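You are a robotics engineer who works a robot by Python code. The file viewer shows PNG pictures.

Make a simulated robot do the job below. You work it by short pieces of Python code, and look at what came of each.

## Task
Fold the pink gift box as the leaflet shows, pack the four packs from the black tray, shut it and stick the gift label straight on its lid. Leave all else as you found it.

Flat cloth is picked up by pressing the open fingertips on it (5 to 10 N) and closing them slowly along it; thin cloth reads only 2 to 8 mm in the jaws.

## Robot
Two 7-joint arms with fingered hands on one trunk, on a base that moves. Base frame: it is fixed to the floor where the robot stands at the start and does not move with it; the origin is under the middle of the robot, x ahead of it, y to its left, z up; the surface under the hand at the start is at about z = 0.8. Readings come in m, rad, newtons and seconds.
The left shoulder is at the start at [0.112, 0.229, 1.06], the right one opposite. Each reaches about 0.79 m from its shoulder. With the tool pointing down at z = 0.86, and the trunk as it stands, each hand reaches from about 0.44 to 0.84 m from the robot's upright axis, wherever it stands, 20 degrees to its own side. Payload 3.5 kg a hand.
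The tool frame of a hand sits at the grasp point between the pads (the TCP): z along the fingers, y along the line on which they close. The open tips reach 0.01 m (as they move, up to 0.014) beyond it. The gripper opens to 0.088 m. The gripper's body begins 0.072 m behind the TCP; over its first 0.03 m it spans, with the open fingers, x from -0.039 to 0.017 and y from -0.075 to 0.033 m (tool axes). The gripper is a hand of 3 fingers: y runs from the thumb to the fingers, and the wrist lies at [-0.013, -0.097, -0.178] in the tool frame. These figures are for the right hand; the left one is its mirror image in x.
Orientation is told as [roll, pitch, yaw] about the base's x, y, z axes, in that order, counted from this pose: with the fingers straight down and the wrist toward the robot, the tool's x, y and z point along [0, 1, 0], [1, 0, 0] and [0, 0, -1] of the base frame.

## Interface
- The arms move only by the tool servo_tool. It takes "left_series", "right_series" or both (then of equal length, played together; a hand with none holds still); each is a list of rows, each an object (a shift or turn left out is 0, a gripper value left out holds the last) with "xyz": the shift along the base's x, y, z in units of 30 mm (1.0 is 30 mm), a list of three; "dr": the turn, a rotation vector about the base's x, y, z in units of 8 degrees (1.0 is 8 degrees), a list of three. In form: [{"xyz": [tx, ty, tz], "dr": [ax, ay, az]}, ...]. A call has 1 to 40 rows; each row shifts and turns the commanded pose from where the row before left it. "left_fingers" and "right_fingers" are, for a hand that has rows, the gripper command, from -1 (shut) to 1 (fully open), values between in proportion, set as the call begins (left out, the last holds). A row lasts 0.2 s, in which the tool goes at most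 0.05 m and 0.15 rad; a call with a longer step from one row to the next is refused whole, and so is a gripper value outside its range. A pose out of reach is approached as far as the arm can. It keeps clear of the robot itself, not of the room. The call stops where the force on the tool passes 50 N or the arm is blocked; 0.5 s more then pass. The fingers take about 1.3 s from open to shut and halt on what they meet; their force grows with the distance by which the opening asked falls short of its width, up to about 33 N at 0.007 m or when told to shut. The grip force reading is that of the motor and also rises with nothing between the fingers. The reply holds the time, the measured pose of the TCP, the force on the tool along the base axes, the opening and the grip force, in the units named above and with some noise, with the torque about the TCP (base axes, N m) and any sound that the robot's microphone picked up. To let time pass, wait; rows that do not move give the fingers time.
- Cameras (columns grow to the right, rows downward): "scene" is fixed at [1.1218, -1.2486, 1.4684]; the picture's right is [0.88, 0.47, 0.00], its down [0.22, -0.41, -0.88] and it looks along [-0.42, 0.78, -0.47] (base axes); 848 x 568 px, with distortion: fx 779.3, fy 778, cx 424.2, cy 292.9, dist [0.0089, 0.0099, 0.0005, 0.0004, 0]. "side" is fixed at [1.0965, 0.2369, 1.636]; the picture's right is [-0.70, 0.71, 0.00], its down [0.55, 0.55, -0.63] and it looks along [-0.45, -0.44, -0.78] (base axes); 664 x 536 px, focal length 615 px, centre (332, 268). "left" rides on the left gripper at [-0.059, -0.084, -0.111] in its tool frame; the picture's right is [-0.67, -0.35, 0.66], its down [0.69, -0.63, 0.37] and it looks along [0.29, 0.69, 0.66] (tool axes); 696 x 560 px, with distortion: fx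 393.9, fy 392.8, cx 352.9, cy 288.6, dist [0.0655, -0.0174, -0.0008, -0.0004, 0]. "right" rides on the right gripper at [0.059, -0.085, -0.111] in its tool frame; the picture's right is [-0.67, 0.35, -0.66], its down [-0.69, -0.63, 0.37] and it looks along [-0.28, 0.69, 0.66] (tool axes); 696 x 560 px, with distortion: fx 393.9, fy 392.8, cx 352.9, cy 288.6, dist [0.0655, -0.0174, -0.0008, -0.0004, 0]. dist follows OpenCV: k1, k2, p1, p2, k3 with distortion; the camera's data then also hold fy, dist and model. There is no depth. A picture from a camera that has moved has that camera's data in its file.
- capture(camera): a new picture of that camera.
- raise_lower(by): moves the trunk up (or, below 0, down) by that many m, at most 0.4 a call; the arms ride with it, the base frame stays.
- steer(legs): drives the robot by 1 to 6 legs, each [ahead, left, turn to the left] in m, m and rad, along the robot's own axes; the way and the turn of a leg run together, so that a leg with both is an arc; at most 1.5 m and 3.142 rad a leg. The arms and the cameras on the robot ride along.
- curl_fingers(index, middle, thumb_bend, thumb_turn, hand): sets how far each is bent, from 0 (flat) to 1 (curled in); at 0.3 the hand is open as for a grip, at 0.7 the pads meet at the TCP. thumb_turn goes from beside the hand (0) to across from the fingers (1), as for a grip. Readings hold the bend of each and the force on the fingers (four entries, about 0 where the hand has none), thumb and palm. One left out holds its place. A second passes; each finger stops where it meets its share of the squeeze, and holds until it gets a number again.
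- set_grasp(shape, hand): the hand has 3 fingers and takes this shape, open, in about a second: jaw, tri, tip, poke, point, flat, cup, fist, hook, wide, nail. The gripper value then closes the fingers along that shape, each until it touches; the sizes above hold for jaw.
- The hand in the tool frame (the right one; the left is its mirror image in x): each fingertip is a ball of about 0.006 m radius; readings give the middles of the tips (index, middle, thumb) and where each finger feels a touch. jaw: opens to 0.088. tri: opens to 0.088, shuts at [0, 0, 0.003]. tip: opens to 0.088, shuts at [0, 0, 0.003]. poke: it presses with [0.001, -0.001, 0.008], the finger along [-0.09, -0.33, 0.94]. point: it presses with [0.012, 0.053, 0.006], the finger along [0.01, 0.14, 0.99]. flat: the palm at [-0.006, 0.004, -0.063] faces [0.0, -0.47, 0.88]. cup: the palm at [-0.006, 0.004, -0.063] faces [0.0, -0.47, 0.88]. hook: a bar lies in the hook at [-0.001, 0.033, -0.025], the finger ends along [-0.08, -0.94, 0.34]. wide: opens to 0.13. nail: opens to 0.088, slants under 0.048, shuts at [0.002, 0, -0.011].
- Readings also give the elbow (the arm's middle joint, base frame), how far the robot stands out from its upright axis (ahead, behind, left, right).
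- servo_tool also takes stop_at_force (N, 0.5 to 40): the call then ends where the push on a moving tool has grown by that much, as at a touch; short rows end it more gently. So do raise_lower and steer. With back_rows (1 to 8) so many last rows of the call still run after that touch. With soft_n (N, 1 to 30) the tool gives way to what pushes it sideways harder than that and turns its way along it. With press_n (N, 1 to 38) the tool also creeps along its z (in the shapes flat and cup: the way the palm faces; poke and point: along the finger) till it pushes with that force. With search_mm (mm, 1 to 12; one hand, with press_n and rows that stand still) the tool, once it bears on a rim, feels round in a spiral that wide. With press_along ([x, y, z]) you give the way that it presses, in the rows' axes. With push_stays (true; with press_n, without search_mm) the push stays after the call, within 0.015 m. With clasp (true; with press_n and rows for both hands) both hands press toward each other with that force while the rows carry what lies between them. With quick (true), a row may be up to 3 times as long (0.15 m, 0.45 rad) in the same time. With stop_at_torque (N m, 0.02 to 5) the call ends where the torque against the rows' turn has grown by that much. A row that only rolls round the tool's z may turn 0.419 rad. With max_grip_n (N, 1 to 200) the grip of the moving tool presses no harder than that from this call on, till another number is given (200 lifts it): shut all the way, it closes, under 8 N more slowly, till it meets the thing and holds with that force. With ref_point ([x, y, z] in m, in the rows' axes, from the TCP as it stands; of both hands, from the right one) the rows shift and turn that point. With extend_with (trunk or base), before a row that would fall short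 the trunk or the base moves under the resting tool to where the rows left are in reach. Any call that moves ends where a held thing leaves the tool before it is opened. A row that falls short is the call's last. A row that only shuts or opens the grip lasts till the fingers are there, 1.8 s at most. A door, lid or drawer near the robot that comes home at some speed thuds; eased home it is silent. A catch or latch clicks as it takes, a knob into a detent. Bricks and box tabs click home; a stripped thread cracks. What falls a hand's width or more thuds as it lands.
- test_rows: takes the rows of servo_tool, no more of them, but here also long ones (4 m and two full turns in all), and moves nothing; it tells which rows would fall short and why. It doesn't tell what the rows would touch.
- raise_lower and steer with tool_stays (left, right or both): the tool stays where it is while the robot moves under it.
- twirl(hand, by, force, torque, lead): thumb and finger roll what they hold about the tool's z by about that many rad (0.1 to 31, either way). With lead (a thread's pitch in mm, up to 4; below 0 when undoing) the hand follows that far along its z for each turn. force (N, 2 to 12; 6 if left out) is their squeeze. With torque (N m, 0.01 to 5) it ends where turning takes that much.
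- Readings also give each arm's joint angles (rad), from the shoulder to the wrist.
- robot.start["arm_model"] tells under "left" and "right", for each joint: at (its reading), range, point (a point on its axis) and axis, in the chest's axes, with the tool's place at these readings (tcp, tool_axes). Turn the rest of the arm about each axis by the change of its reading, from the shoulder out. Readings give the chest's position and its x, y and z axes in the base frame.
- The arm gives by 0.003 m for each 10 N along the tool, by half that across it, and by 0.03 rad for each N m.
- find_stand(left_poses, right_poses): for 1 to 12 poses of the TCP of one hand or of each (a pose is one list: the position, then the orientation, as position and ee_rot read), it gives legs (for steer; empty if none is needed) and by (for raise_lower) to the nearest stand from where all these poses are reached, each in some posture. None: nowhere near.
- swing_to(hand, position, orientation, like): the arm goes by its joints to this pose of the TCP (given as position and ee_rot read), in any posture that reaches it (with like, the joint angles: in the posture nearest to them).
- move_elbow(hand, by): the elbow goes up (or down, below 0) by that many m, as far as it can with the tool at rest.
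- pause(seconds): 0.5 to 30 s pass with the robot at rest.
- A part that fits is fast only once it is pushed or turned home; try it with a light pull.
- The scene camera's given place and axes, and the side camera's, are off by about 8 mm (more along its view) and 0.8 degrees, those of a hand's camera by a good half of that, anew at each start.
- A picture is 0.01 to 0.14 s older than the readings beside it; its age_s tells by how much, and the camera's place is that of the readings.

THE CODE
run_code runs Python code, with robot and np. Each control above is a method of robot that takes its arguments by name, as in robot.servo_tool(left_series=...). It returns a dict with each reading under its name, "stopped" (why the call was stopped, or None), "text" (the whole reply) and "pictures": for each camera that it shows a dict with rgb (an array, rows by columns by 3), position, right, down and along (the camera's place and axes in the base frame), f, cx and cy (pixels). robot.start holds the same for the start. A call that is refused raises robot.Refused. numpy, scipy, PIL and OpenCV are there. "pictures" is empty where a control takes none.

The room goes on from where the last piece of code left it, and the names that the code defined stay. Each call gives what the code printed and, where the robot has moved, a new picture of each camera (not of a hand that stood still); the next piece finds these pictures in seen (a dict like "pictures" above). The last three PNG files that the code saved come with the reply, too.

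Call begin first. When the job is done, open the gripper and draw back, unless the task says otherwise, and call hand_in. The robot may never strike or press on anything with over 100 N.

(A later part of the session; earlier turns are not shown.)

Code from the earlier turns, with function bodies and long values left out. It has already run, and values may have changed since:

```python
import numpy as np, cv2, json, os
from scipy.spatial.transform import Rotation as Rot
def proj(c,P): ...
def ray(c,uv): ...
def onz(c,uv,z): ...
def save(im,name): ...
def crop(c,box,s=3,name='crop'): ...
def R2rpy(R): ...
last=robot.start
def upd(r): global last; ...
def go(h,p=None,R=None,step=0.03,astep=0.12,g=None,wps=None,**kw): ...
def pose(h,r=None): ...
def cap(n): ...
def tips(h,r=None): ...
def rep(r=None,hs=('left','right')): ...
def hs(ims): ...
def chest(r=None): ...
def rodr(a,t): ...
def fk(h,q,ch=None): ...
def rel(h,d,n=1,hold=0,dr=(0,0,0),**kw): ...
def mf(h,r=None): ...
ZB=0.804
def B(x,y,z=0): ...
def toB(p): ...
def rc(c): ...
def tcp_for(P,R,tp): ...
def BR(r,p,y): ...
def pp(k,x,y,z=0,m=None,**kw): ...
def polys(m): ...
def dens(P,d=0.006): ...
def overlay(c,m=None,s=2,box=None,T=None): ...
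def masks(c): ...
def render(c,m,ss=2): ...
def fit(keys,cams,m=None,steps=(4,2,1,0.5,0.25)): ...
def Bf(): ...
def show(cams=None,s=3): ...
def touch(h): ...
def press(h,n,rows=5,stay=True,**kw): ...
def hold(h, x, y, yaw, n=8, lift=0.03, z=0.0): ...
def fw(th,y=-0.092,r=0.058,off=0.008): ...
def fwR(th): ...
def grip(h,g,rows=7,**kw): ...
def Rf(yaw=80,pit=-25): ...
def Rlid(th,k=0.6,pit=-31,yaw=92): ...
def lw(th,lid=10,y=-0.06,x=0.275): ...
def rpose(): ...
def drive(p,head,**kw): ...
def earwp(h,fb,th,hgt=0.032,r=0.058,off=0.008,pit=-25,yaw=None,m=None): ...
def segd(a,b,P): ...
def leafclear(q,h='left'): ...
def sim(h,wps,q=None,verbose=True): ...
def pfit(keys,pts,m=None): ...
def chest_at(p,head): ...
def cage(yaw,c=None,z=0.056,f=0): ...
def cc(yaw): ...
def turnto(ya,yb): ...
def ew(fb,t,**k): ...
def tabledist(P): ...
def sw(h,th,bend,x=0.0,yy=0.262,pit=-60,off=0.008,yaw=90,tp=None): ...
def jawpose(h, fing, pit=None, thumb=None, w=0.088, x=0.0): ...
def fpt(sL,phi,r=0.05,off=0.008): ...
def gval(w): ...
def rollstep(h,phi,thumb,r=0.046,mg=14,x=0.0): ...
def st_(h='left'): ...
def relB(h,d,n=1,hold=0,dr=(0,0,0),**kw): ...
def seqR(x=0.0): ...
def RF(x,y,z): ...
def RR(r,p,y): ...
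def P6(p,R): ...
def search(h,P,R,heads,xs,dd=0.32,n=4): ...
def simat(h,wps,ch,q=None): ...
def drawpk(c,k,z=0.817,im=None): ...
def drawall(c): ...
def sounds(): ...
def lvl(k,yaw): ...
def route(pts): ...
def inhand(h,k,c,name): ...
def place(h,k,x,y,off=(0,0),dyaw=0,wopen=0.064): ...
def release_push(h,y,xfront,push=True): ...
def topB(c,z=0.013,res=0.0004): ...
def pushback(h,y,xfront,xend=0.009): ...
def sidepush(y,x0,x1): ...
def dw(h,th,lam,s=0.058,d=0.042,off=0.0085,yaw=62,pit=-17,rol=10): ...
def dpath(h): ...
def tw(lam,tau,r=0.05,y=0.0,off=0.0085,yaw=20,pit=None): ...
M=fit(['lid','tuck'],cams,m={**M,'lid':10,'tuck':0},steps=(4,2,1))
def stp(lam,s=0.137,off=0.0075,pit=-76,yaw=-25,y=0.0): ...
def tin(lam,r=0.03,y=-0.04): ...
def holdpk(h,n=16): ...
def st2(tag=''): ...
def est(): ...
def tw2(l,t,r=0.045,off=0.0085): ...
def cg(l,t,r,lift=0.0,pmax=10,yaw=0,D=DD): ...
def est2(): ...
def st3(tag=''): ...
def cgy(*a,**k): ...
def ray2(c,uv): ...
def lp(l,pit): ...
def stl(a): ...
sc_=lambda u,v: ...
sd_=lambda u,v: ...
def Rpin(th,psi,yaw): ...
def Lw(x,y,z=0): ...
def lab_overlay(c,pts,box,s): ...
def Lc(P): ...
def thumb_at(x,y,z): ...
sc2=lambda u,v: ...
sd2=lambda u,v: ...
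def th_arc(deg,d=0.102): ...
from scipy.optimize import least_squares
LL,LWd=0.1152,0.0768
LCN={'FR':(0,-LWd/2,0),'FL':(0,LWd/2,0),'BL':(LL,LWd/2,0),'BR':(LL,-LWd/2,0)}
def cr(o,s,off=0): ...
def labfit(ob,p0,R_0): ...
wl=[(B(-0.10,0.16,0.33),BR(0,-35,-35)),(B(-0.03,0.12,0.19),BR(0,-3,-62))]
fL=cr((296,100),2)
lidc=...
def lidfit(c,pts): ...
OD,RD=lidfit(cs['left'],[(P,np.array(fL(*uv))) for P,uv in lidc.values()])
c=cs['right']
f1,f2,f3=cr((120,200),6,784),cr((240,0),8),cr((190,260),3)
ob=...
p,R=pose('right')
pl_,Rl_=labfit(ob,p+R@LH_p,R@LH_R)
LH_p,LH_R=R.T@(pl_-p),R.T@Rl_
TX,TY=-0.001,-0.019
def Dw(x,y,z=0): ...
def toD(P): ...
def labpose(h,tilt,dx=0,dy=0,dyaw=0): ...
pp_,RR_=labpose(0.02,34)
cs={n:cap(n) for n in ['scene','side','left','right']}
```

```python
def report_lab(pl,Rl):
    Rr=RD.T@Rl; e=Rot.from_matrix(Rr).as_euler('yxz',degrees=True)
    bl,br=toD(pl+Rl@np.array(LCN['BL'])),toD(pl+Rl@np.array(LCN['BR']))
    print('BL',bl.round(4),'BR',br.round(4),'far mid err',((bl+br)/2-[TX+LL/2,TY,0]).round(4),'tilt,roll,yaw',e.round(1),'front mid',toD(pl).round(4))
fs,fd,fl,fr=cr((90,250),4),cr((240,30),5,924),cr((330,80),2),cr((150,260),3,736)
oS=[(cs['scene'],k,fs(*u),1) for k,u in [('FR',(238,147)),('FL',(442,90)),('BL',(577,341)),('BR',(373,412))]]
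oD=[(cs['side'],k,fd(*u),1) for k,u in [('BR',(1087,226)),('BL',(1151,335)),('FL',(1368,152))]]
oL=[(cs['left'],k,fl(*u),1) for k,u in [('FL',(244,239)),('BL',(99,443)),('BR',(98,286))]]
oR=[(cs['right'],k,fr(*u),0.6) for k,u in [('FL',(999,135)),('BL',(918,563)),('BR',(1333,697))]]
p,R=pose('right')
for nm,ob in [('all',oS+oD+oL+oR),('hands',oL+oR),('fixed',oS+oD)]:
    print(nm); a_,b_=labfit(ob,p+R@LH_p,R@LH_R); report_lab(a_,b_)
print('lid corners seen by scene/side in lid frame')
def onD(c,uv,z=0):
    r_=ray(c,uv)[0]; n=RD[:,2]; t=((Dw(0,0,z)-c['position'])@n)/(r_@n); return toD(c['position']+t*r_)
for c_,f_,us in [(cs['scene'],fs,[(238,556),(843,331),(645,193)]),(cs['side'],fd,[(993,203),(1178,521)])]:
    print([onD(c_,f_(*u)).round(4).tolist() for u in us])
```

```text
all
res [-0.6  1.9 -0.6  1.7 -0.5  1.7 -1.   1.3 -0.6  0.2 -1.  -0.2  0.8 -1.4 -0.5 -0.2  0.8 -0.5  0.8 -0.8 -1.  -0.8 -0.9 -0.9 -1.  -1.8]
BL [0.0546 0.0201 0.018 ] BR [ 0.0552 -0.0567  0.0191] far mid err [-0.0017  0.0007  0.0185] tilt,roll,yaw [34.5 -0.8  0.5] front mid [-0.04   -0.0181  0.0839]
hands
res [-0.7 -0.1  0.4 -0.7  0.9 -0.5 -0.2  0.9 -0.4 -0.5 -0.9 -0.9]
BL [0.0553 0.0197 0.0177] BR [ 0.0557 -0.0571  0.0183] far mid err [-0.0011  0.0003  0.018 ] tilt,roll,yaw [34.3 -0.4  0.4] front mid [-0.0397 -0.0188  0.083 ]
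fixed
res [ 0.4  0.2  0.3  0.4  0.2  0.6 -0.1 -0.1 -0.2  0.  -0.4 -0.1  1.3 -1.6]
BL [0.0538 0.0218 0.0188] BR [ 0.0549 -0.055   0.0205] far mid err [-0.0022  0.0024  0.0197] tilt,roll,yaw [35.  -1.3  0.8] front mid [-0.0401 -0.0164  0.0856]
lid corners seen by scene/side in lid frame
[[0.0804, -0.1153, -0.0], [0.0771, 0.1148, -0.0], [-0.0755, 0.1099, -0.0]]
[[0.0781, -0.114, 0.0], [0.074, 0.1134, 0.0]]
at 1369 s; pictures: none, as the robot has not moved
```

```python
pl_,Rl_=labfit(oS+oD+oL+oR,p+R@LH_p,R@LH_R); LH_p,LH_R=R.T@(pl_-p),R.T@Rl_
def labnow():
    p,R=pose('right'); report_lab(p+R@LH_p,R@LH_R)
def whitecorners(c,guess,win=7):
    # refine label corners: fit lines to the white blob's edges near the guessed outline
    g=c['rgb'].astype(float); s=g[...,1]-0.0*g[...,0]
    out={}; ks=['FR','FL','BL','BR']; L_={}
    for i in range(4):
        a,b=guess[ks[i]],guess[ks[(i+1)%4]]; d=(b-a)/np.linalg.norm(b-a); n=np.array([-d[1],d[0]]); cen=np.mean(list(guess.values()),0)
        if (a-cen)@n<0: n=-n
        P=[]
        for t in np.linspace(0.08,0.92,30):
            q=a+(b-a)*t; ts=np.arange(-win,win+0.01,0.25); pts=q+ts[:,None]*n
            v=cv2.remap(s.astype(np.float32),pts[:,0].astype(np.float32)[None],pts[:,1].astype(np.float32)[None],cv2.INTER_LINEAR)[0]
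            gr=-np.convolve(np.gradient(v),np.ones(5)/5,'same'); j=gr[3:-3].argmax()+3
            if gr[j]>2.0 and v[max(j-6,0)]>170: P.append(pts[j])
        P=np.array(P)
        if len(P)>8:
            vx,vy,x0,y0=cv2.fitLine(P.astype(np.float32),cv2.DIST_HUBER,0.5,0.01,0.01).ravel(); L_[i]=(np.array([x0,y0]),np.array([vx,vy]))
    for i in range(4):
        if i in L_ and (i-1)%4 in L_:
            (p1,d1),(p2,d2)=L_[i],L_[(i-1)%4]; t=np.linalg.solve(np.c_[d1,-d2],p2-p1); out[ks[i]]=p1+t[0]*d1
    return out
r=go('right',wps=[labpose(0.012,38),labpose(0.004,38)],step=0.003,astep=0.02); rel('right',(0,0,0),hold=2); labnow()
r=go('right',*labpose(0.0,38),step=0.0015); rel('right',(0,0,0),hold=2); labnow(); print(last['right_finger forces'],mf('right').round(1),sounds())
cs={n:cap(n) for n in ['scene','side','left','right']}
save(hs([crop(cs['left'],(330,130,530,360),4,None),crop(cs['right'],(150,260,450,560),3,None)]),'a')
save(hs([crop(cs['scene'],(90,250,320,440),4,None),crop(cs['side'],(240,30,380,170),5,None)]),'b')
```

```text
res [-0.6  1.9 -0.6  1.7 -0.5  1.7 -1.   1.3 -0.6  0.2 -1.  -0.2  0.8 -1.4 -0.5 -0.2  0.8 -0.5  0.8 -0.8 -1.  -0.8 -0.9 -0.9 -1.  -1.8]
BL [0.0564 0.0184 0.0028] BR [ 0.0563 -0.0584  0.0031] far mid err [-0.0003 -0.001   0.003 ] tilt,roll,yaw [38.3 -0.3 -0.1] front mid [-0.0341 -0.0196  0.0743]
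BL [0.0568 0.019  0.0003] BR [ 0.0567 -0.0578  0.0001] far mid err [ 0.0002 -0.0004  0.0002] tilt,roll,yaw [38.   0.2 -0.1] front mid [-0.034  -0.0195  0.0712]
[3.4, 1.2, 0.0, 0.0, 4.7, 0.0] [ 0.1  0.1 -0.1] []
at 1373 s; pictures: scene, right, side, a.png, b.png
```

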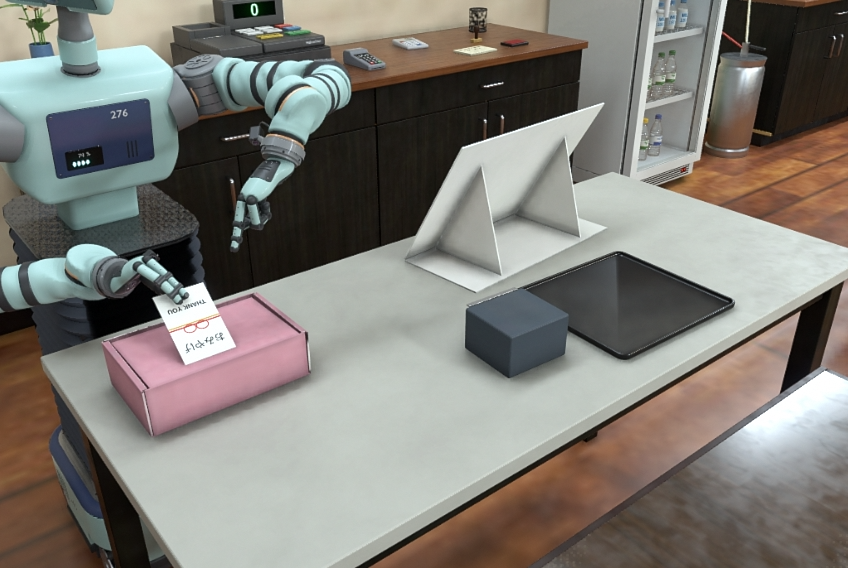

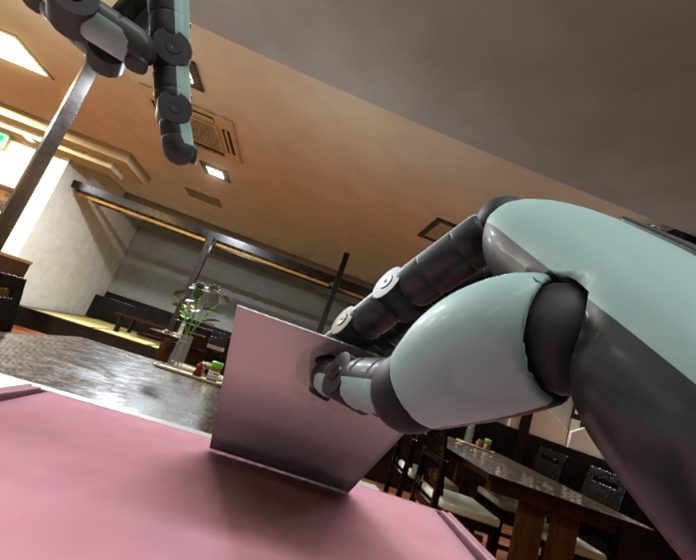

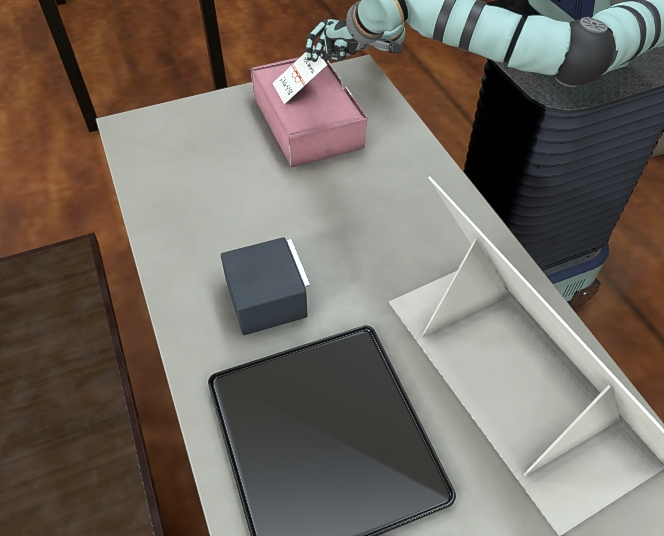

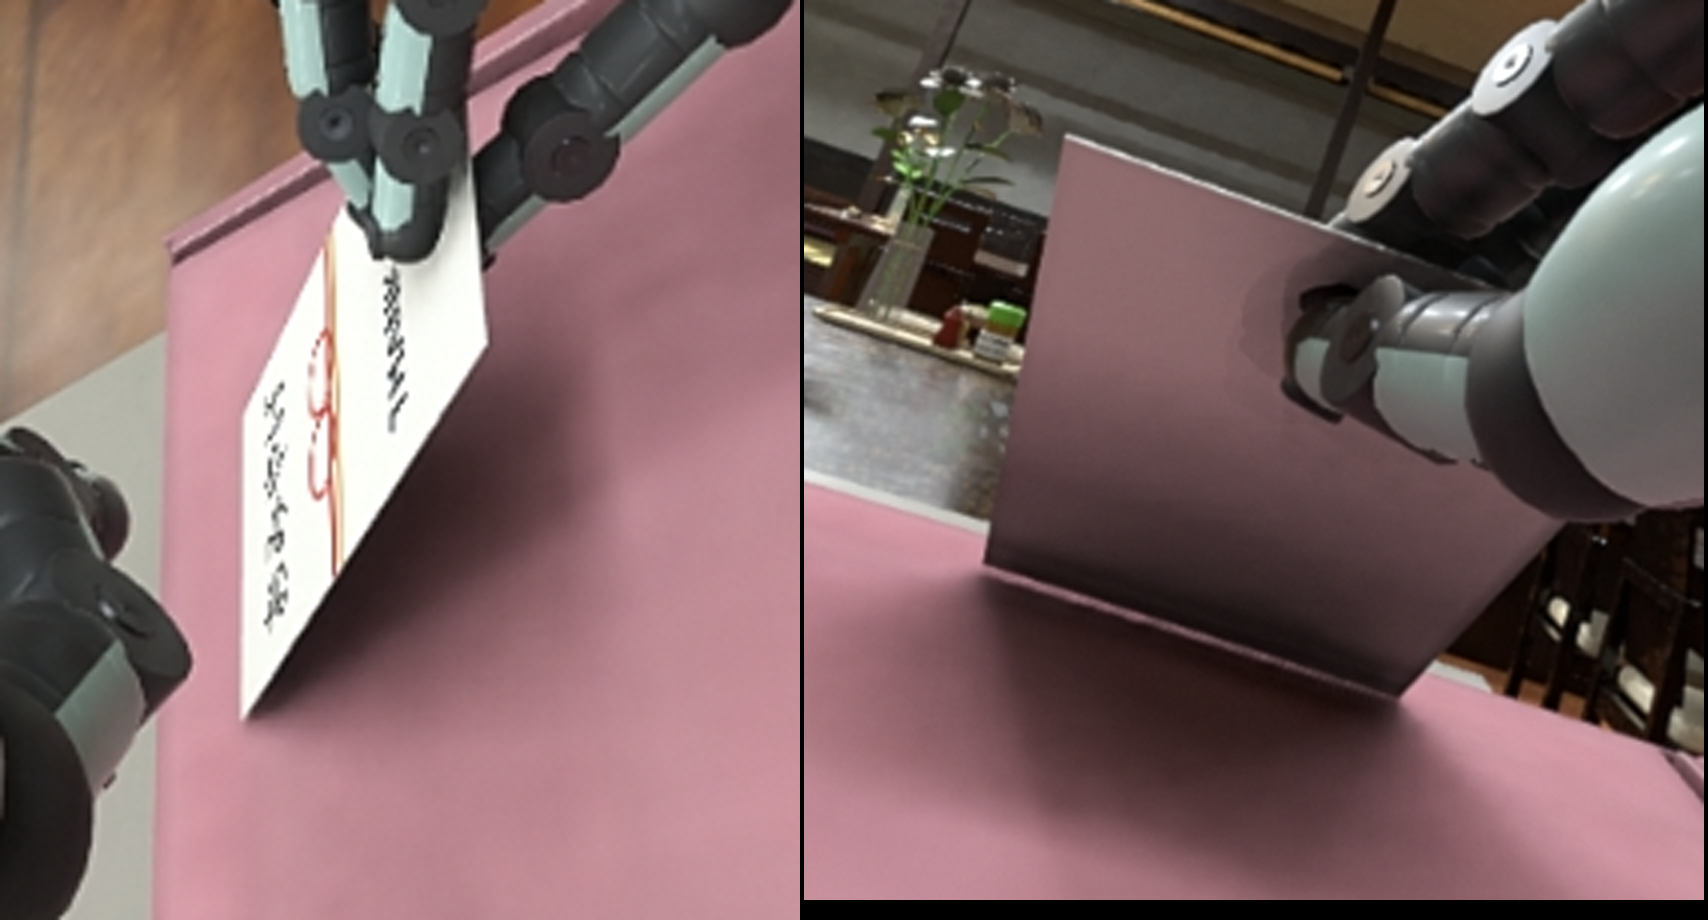

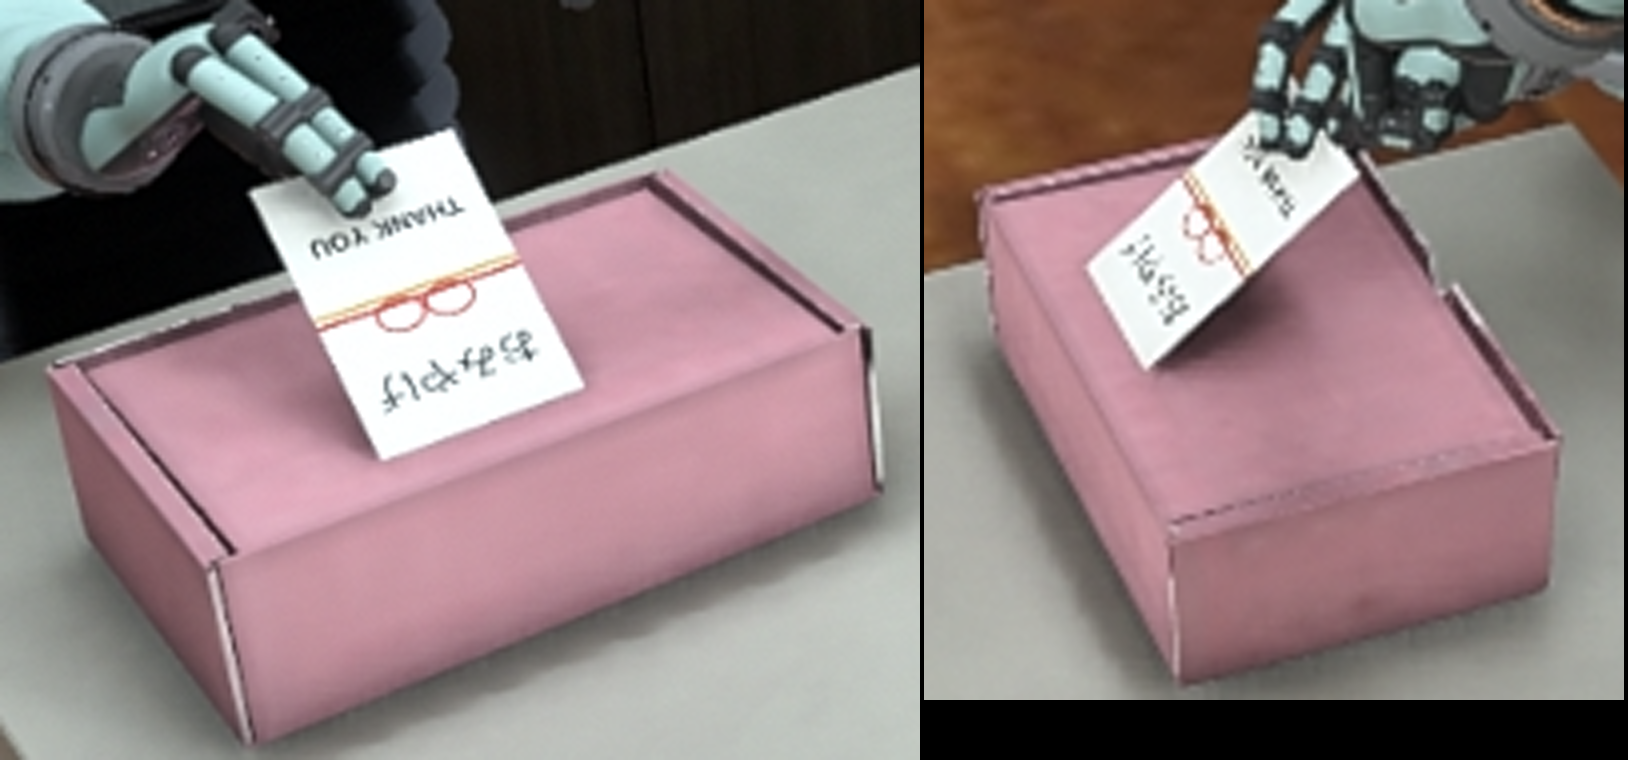

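```python
p,Rh=pose('right'); Rh=labpose(0,38)[1]
PC=np.array([0,0,0.003]); pcL=LH_R.T@(PC-LH_p); print('pinch in label',pcL.round(4))
def arcp(a,h=-0.001):
    Rl=RD@rodr((0,1,0),np.radians(a)); P=Dw(TX+LL/2,TY,h)+Rl@(pcL-[LL,0,0]); return P-Rh@PC,Rh
r=go('right',wps=[arcp(a) for a in (37,34,31,28,24)],step=0.003); rel('right',(0,0,0),hold=2); print(last['right_finger forces'],mf('right').round(1),sounds(),r['stopped'])
def lookl(a):
    global cs
    cs={n:cap(n) for n in ['scene','side','left','right']}
    Rl=RD@rodr((0,1,0),np.radians(a)); Pg={k:Dw(TX+LL/2,TY,0)+Rl@(np.array(v)-[LL,0,0]) for k,v in LCN.items()}
    for n in ['scene','side','left']:
        c=cs[n]; g={k:proj(c,P)[0] for k,P in Pg.items()}; o=whitecorners(c,g,win=4 if n!='left' else 7)
        print(n,{k:onD(c,o[k],toD(Pg[k])[2] if k[0]=='F' else 0.0005)[:2].round(4).tolist() for k in o})
    print('want',{k:toD(P)[:2].round(4).tolist() for k,P in Pg.items()})
    save(hs([lab_overlay(cs['left'],Pg.values(),(330,130,570,360),4),crop(cs['right'],(150,260,450,560),3,None)]),'a')
    save(hs([lab_overlay(cs['scene'],Pg.values(),(90,250,320,440),4),lab_overlay(cs['side'],Pg.values(),(240,30,380,170),5)]),'b')
lookl(24)
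```

```text
pinch in label [ 0.0144  0.0016 -0.0013]
[3.3, 2.1, 0.1, 0.1, 5.0, 0.0] [-0.1  0.1  0.1] [] None
scene {'FR': [-0.0442, -0.0564], 'FL': [-0.0477, 0.0214], 'BL': [0.0529, 0.0234], 'BR': [0.0557, -0.0553]}
side {'FR': [-0.044, -0.0478], 'FL': [-0.0503, 0.0236], 'BL': [0.0563, 0.0188], 'BR': [0.0561, -0.0554]}
left {'FR': [-0.0497, -0.0513], 'FL': [-0.0492, 0.0225], 'BL': [0.0604, 0.0197], 'BR': [0.0571, -0.0561]}
want {'FR': [-0.0486, -0.0574], 'FL': [-0.0486, 0.0194], 'BL': [0.0566, 0.0194], 'BR': [0.0566, -0.0574]}
at 1376 s; pictures: scene, right, side, a.png, b.png
```

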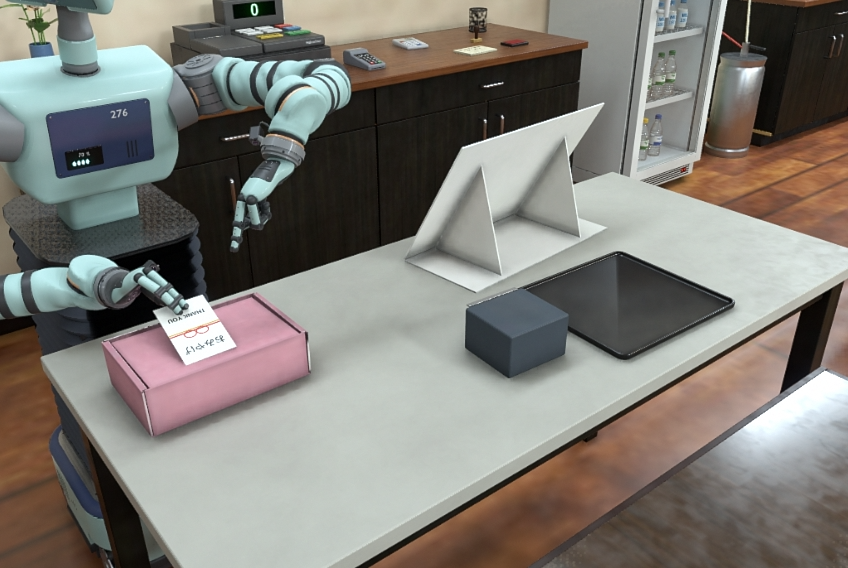

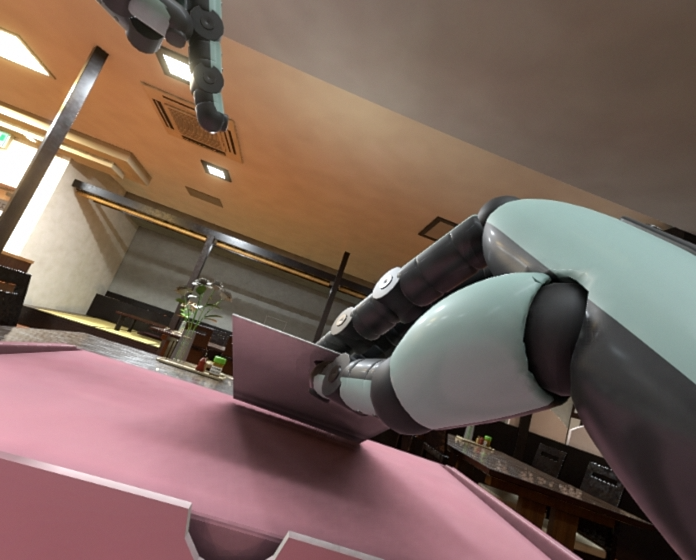

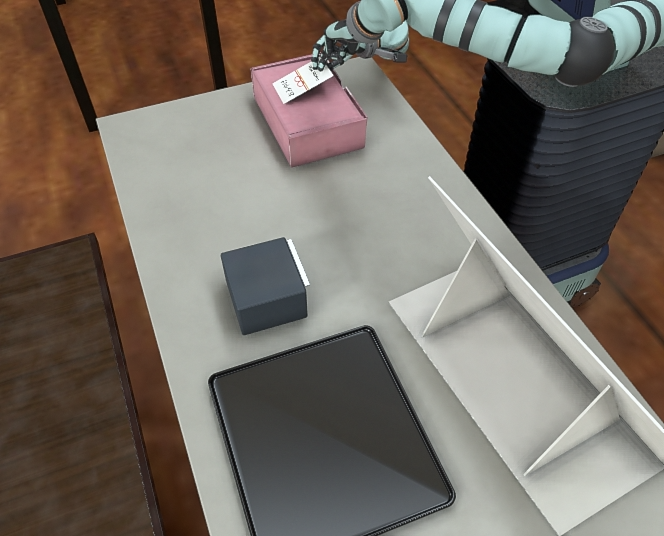

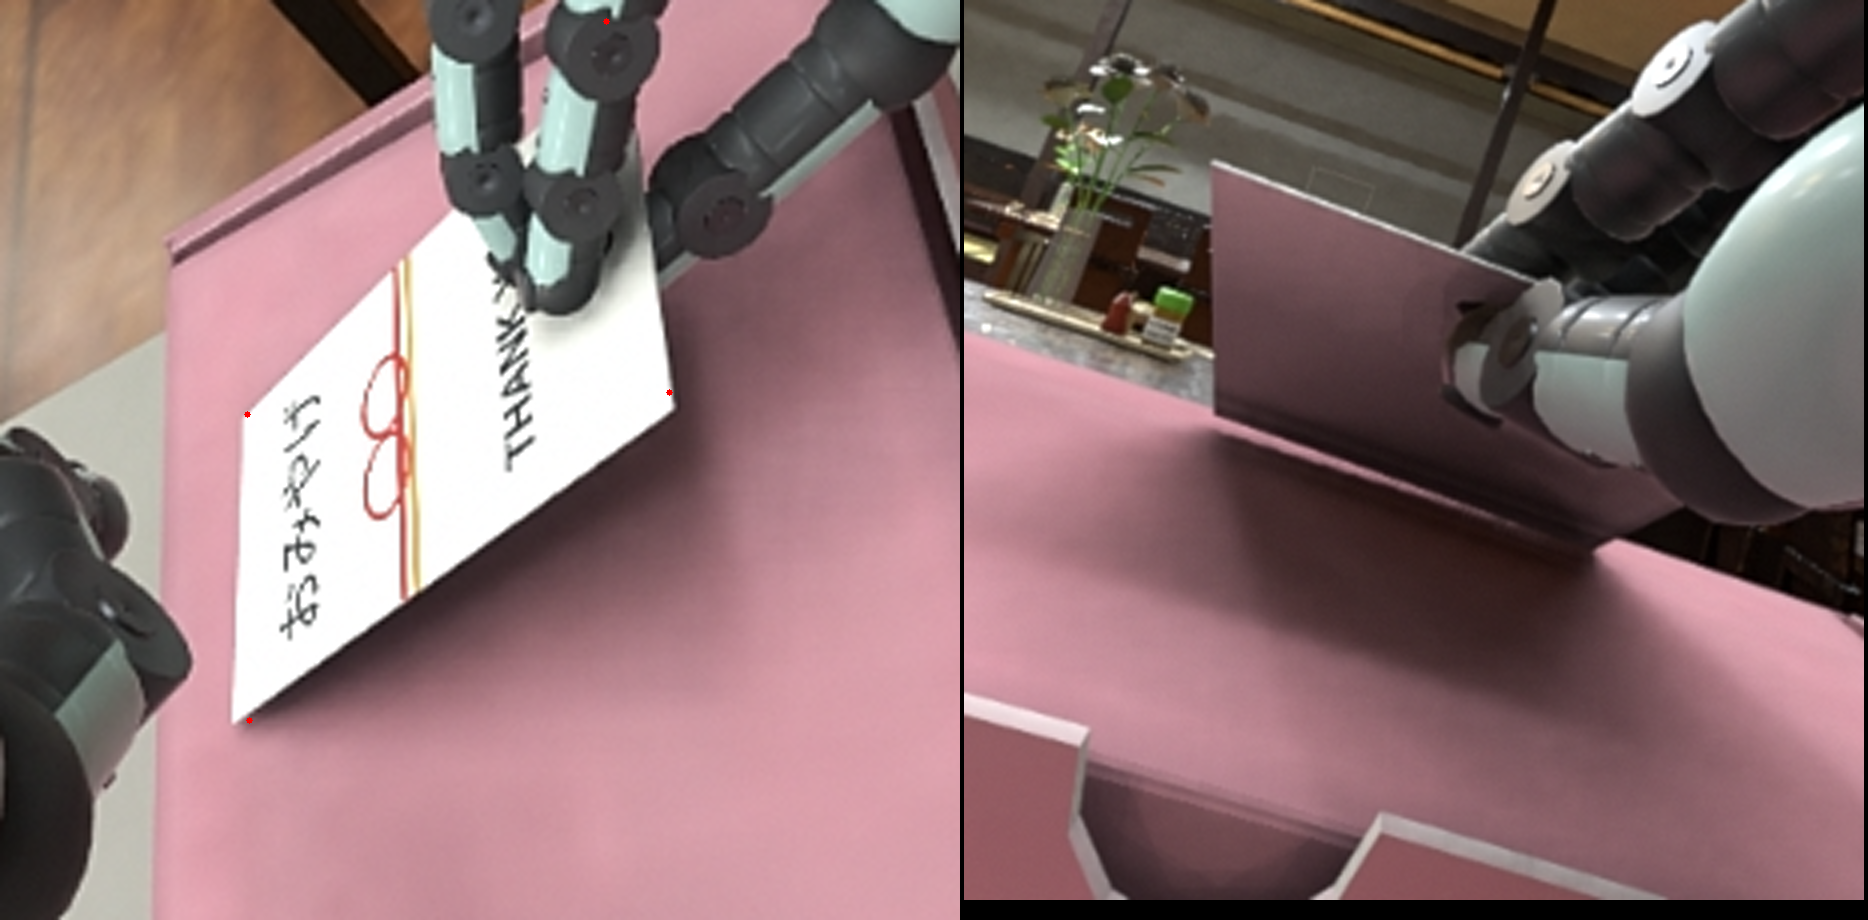

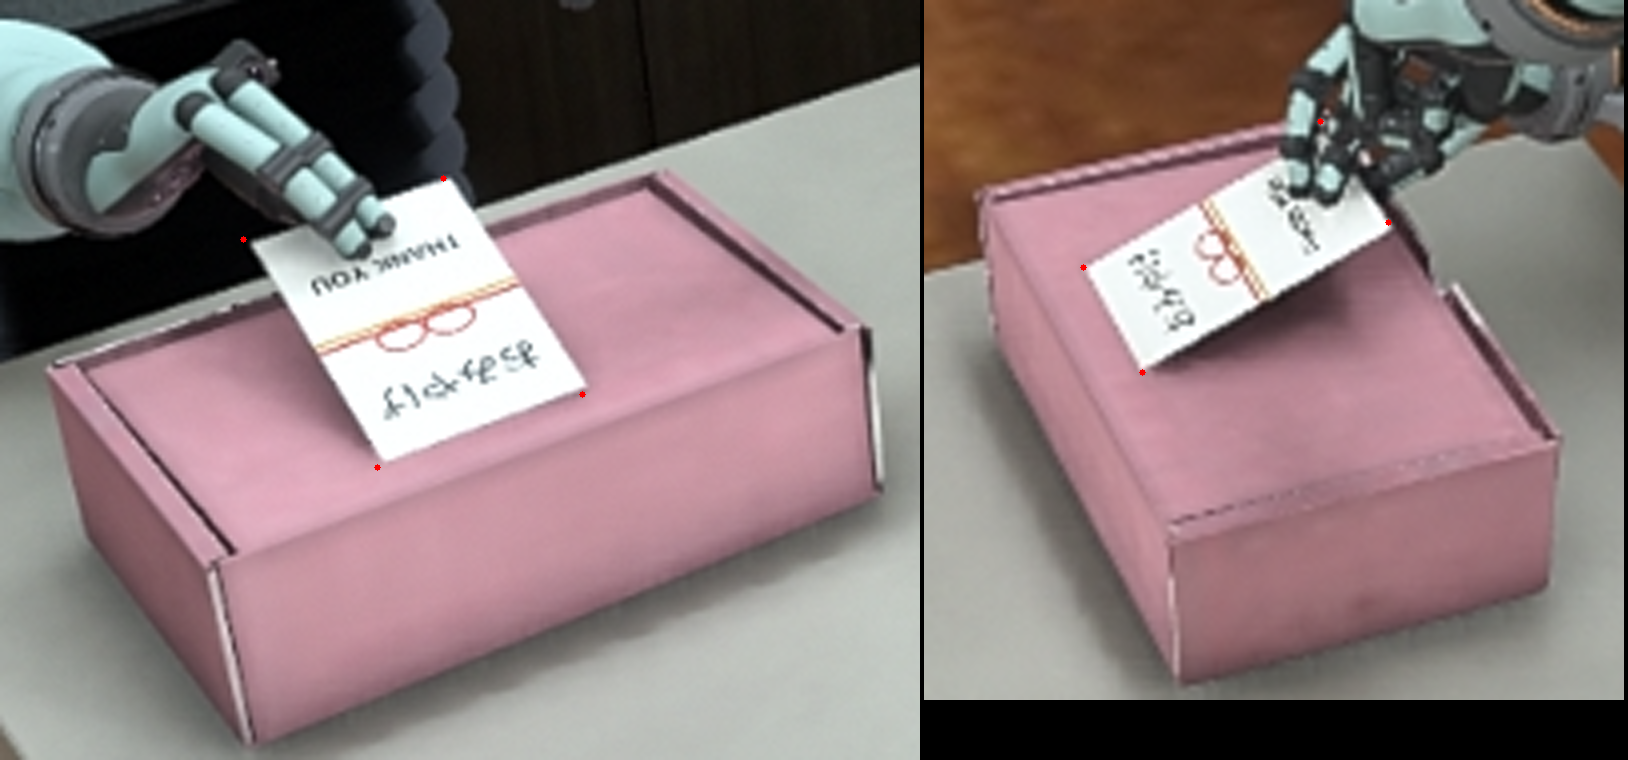

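```python
grip('right',gval(0.008),6,max_grip_n=5); print(last['right_fingertips'],last['right_finger forces'],sounds(),toD(tips('right')).round(4))
lookl(22.5)
```

```text
[[0.0049, 0.0105, 0.0035], [-0.0085, 0.0091, 0.0032], [-0.0001, -0.0107, 0.0027]] [0.0, 0.0, 0.0, 0.1, 0.0, 0.0] [] [[-0.0303 -0.0141  0.0501]
 [-0.0277 -0.0259  0.044 ]
 [-0.0413 -0.0152  0.0312]]
scene {'FR': [-0.046, -0.0552], 'FL': [-0.0455, 0.0216], 'BL': [0.0563, 0.0215], 'BR': [0.055, -0.055]}
side {'FR': [-0.0414, -0.0461], 'FL': [-0.0528, 0.0258], 'BL': [0.0571, 0.0218], 'BR': [0.056, -0.0558]}
left {'FR': [-0.0516, -0.0506], 'FL': [-0.0504, 0.025], 'BL': [0.0586, 0.021], 'BR': [0.0568, -0.056]}
want {'FR': [-0.0498, -0.0574], 'FL': [-0.0498, 0.0194], 'BL': [0.0566, 0.0194], 'BR': [0.0566, -0.0574]}
at 1378 s; pictures: scene, right, side, a.png, b.png
```

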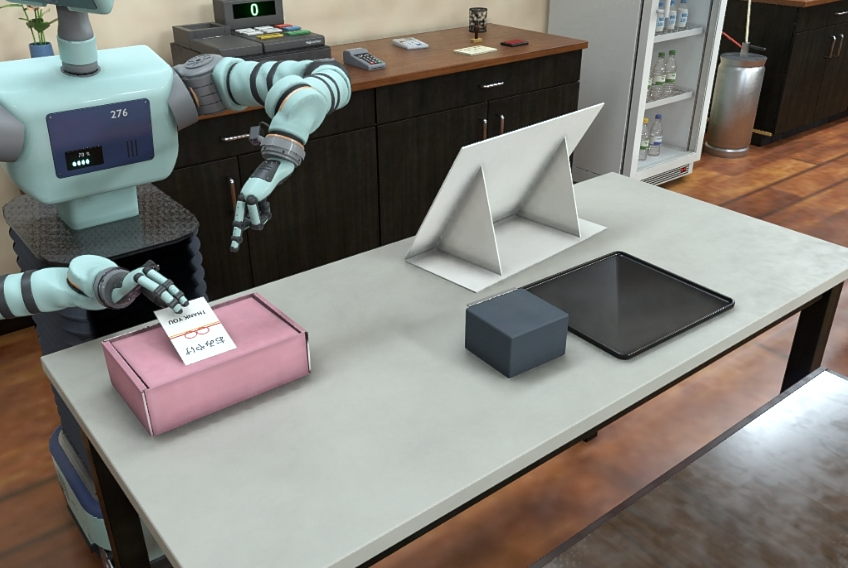

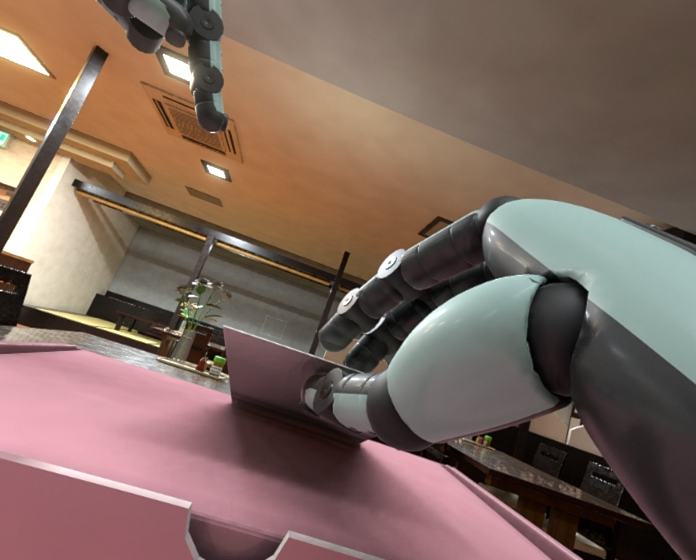

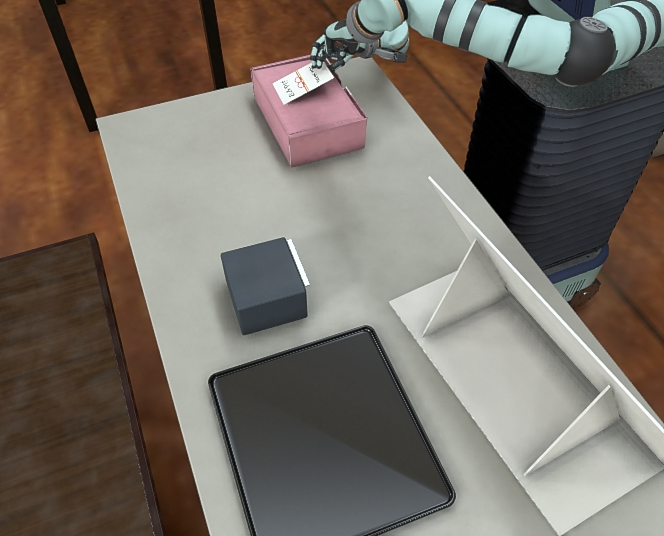

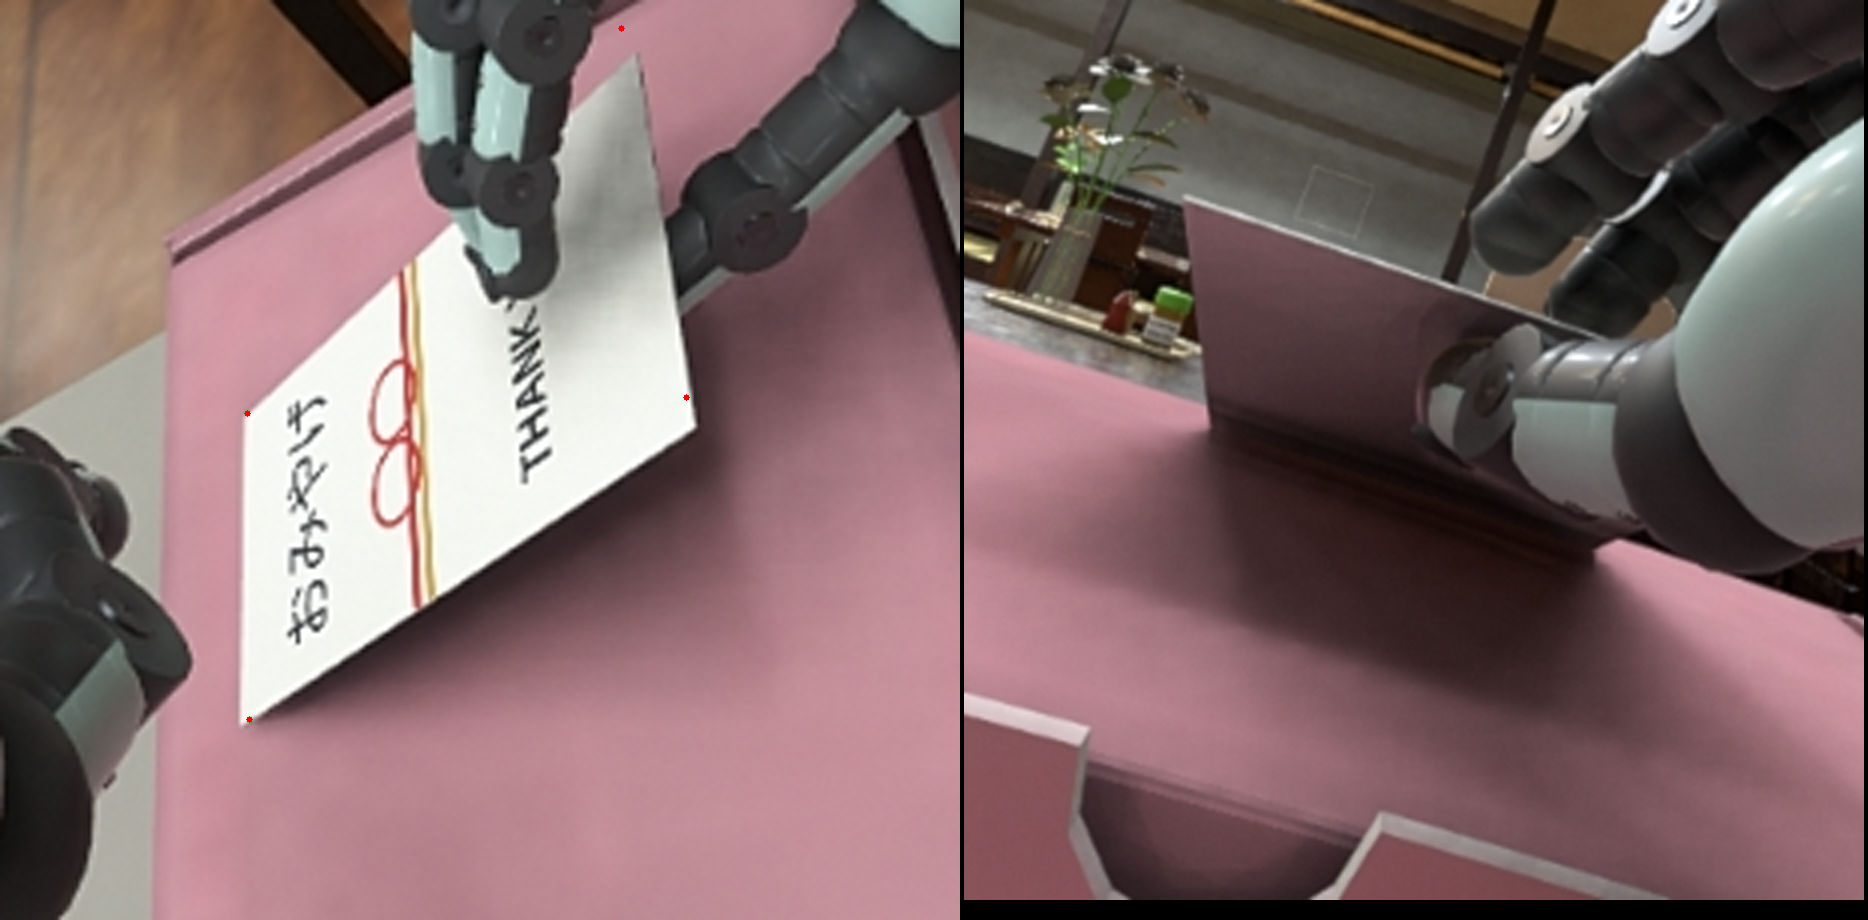

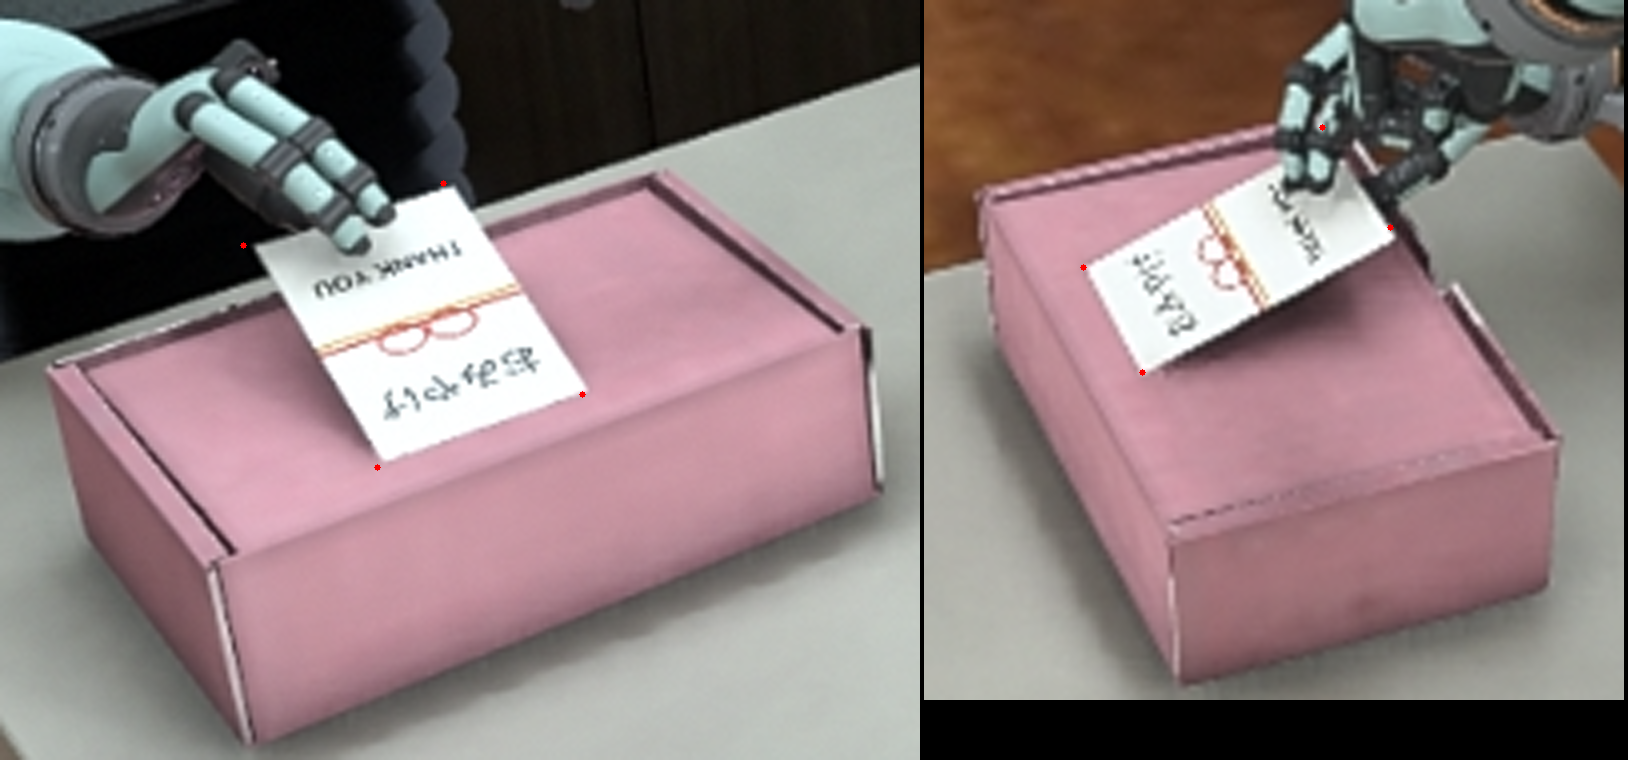

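```python
TT=np.array([0.0,-0.0104,0.003])
def tharc(el,y,rad=0.1038): 
    a=np.radians(el); return tcp_for(Dw(0.0572-rad*np.cos(a),y,rad*np.sin(a)),Rh,TT),Rh
r=go('right',wps=[tharc(15,-0.017),tharc(12,-0.0185),tharc(9.5,-0.019)],step=0.002); rel('right',(0,0,0),hold=2)
print(toD(tips('right')).round(4),last['right_finger forces'],mf('right').round(1),r['stopped'])
P_=fk('right',np.array(last['right_joint angles']))[2]; print('wrist',P_[5].round(3),P_[6].round(3))
lookl(14)
```

```text
[[-0.0355 -0.0176  0.0349]
 [-0.0329 -0.0294  0.0289]
 [-0.0465 -0.0187  0.0161]] [0.0, 0.1, 0.0, 0.0, 0.0, 0.1] [ 0.2  0.1 -0.2] None
wrist [-0.13  -0.272  0.889] [-0.079 -0.255  0.898]
scene {'FR': [-0.051, -0.0588], 'FL': [-0.0527, 0.0176], 'BL': [0.0547, 0.0219], 'BR': [0.0564, -0.0552]}
side {'FR': [-0.0472, -0.0519], 'FL': [-0.0586, 0.0227], 'BL': [0.0558, 0.0212], 'BR': [0.057, -0.0562]}
left {'FR': [-0.0549, -0.0547], 'FL': [-0.0565, 0.0205], 'BL': [0.057, 0.0206], 'BR': [0.0581, -0.0565]}
want {'FR': [-0.0552, -0.0574], 'FL': [-0.0552, 0.0194], 'BL': [0.0566, 0.0194], 'BR': [0.0566, -0.0574]}
at 1381 s; pictures: scene, right, side, a.png, b.png
```

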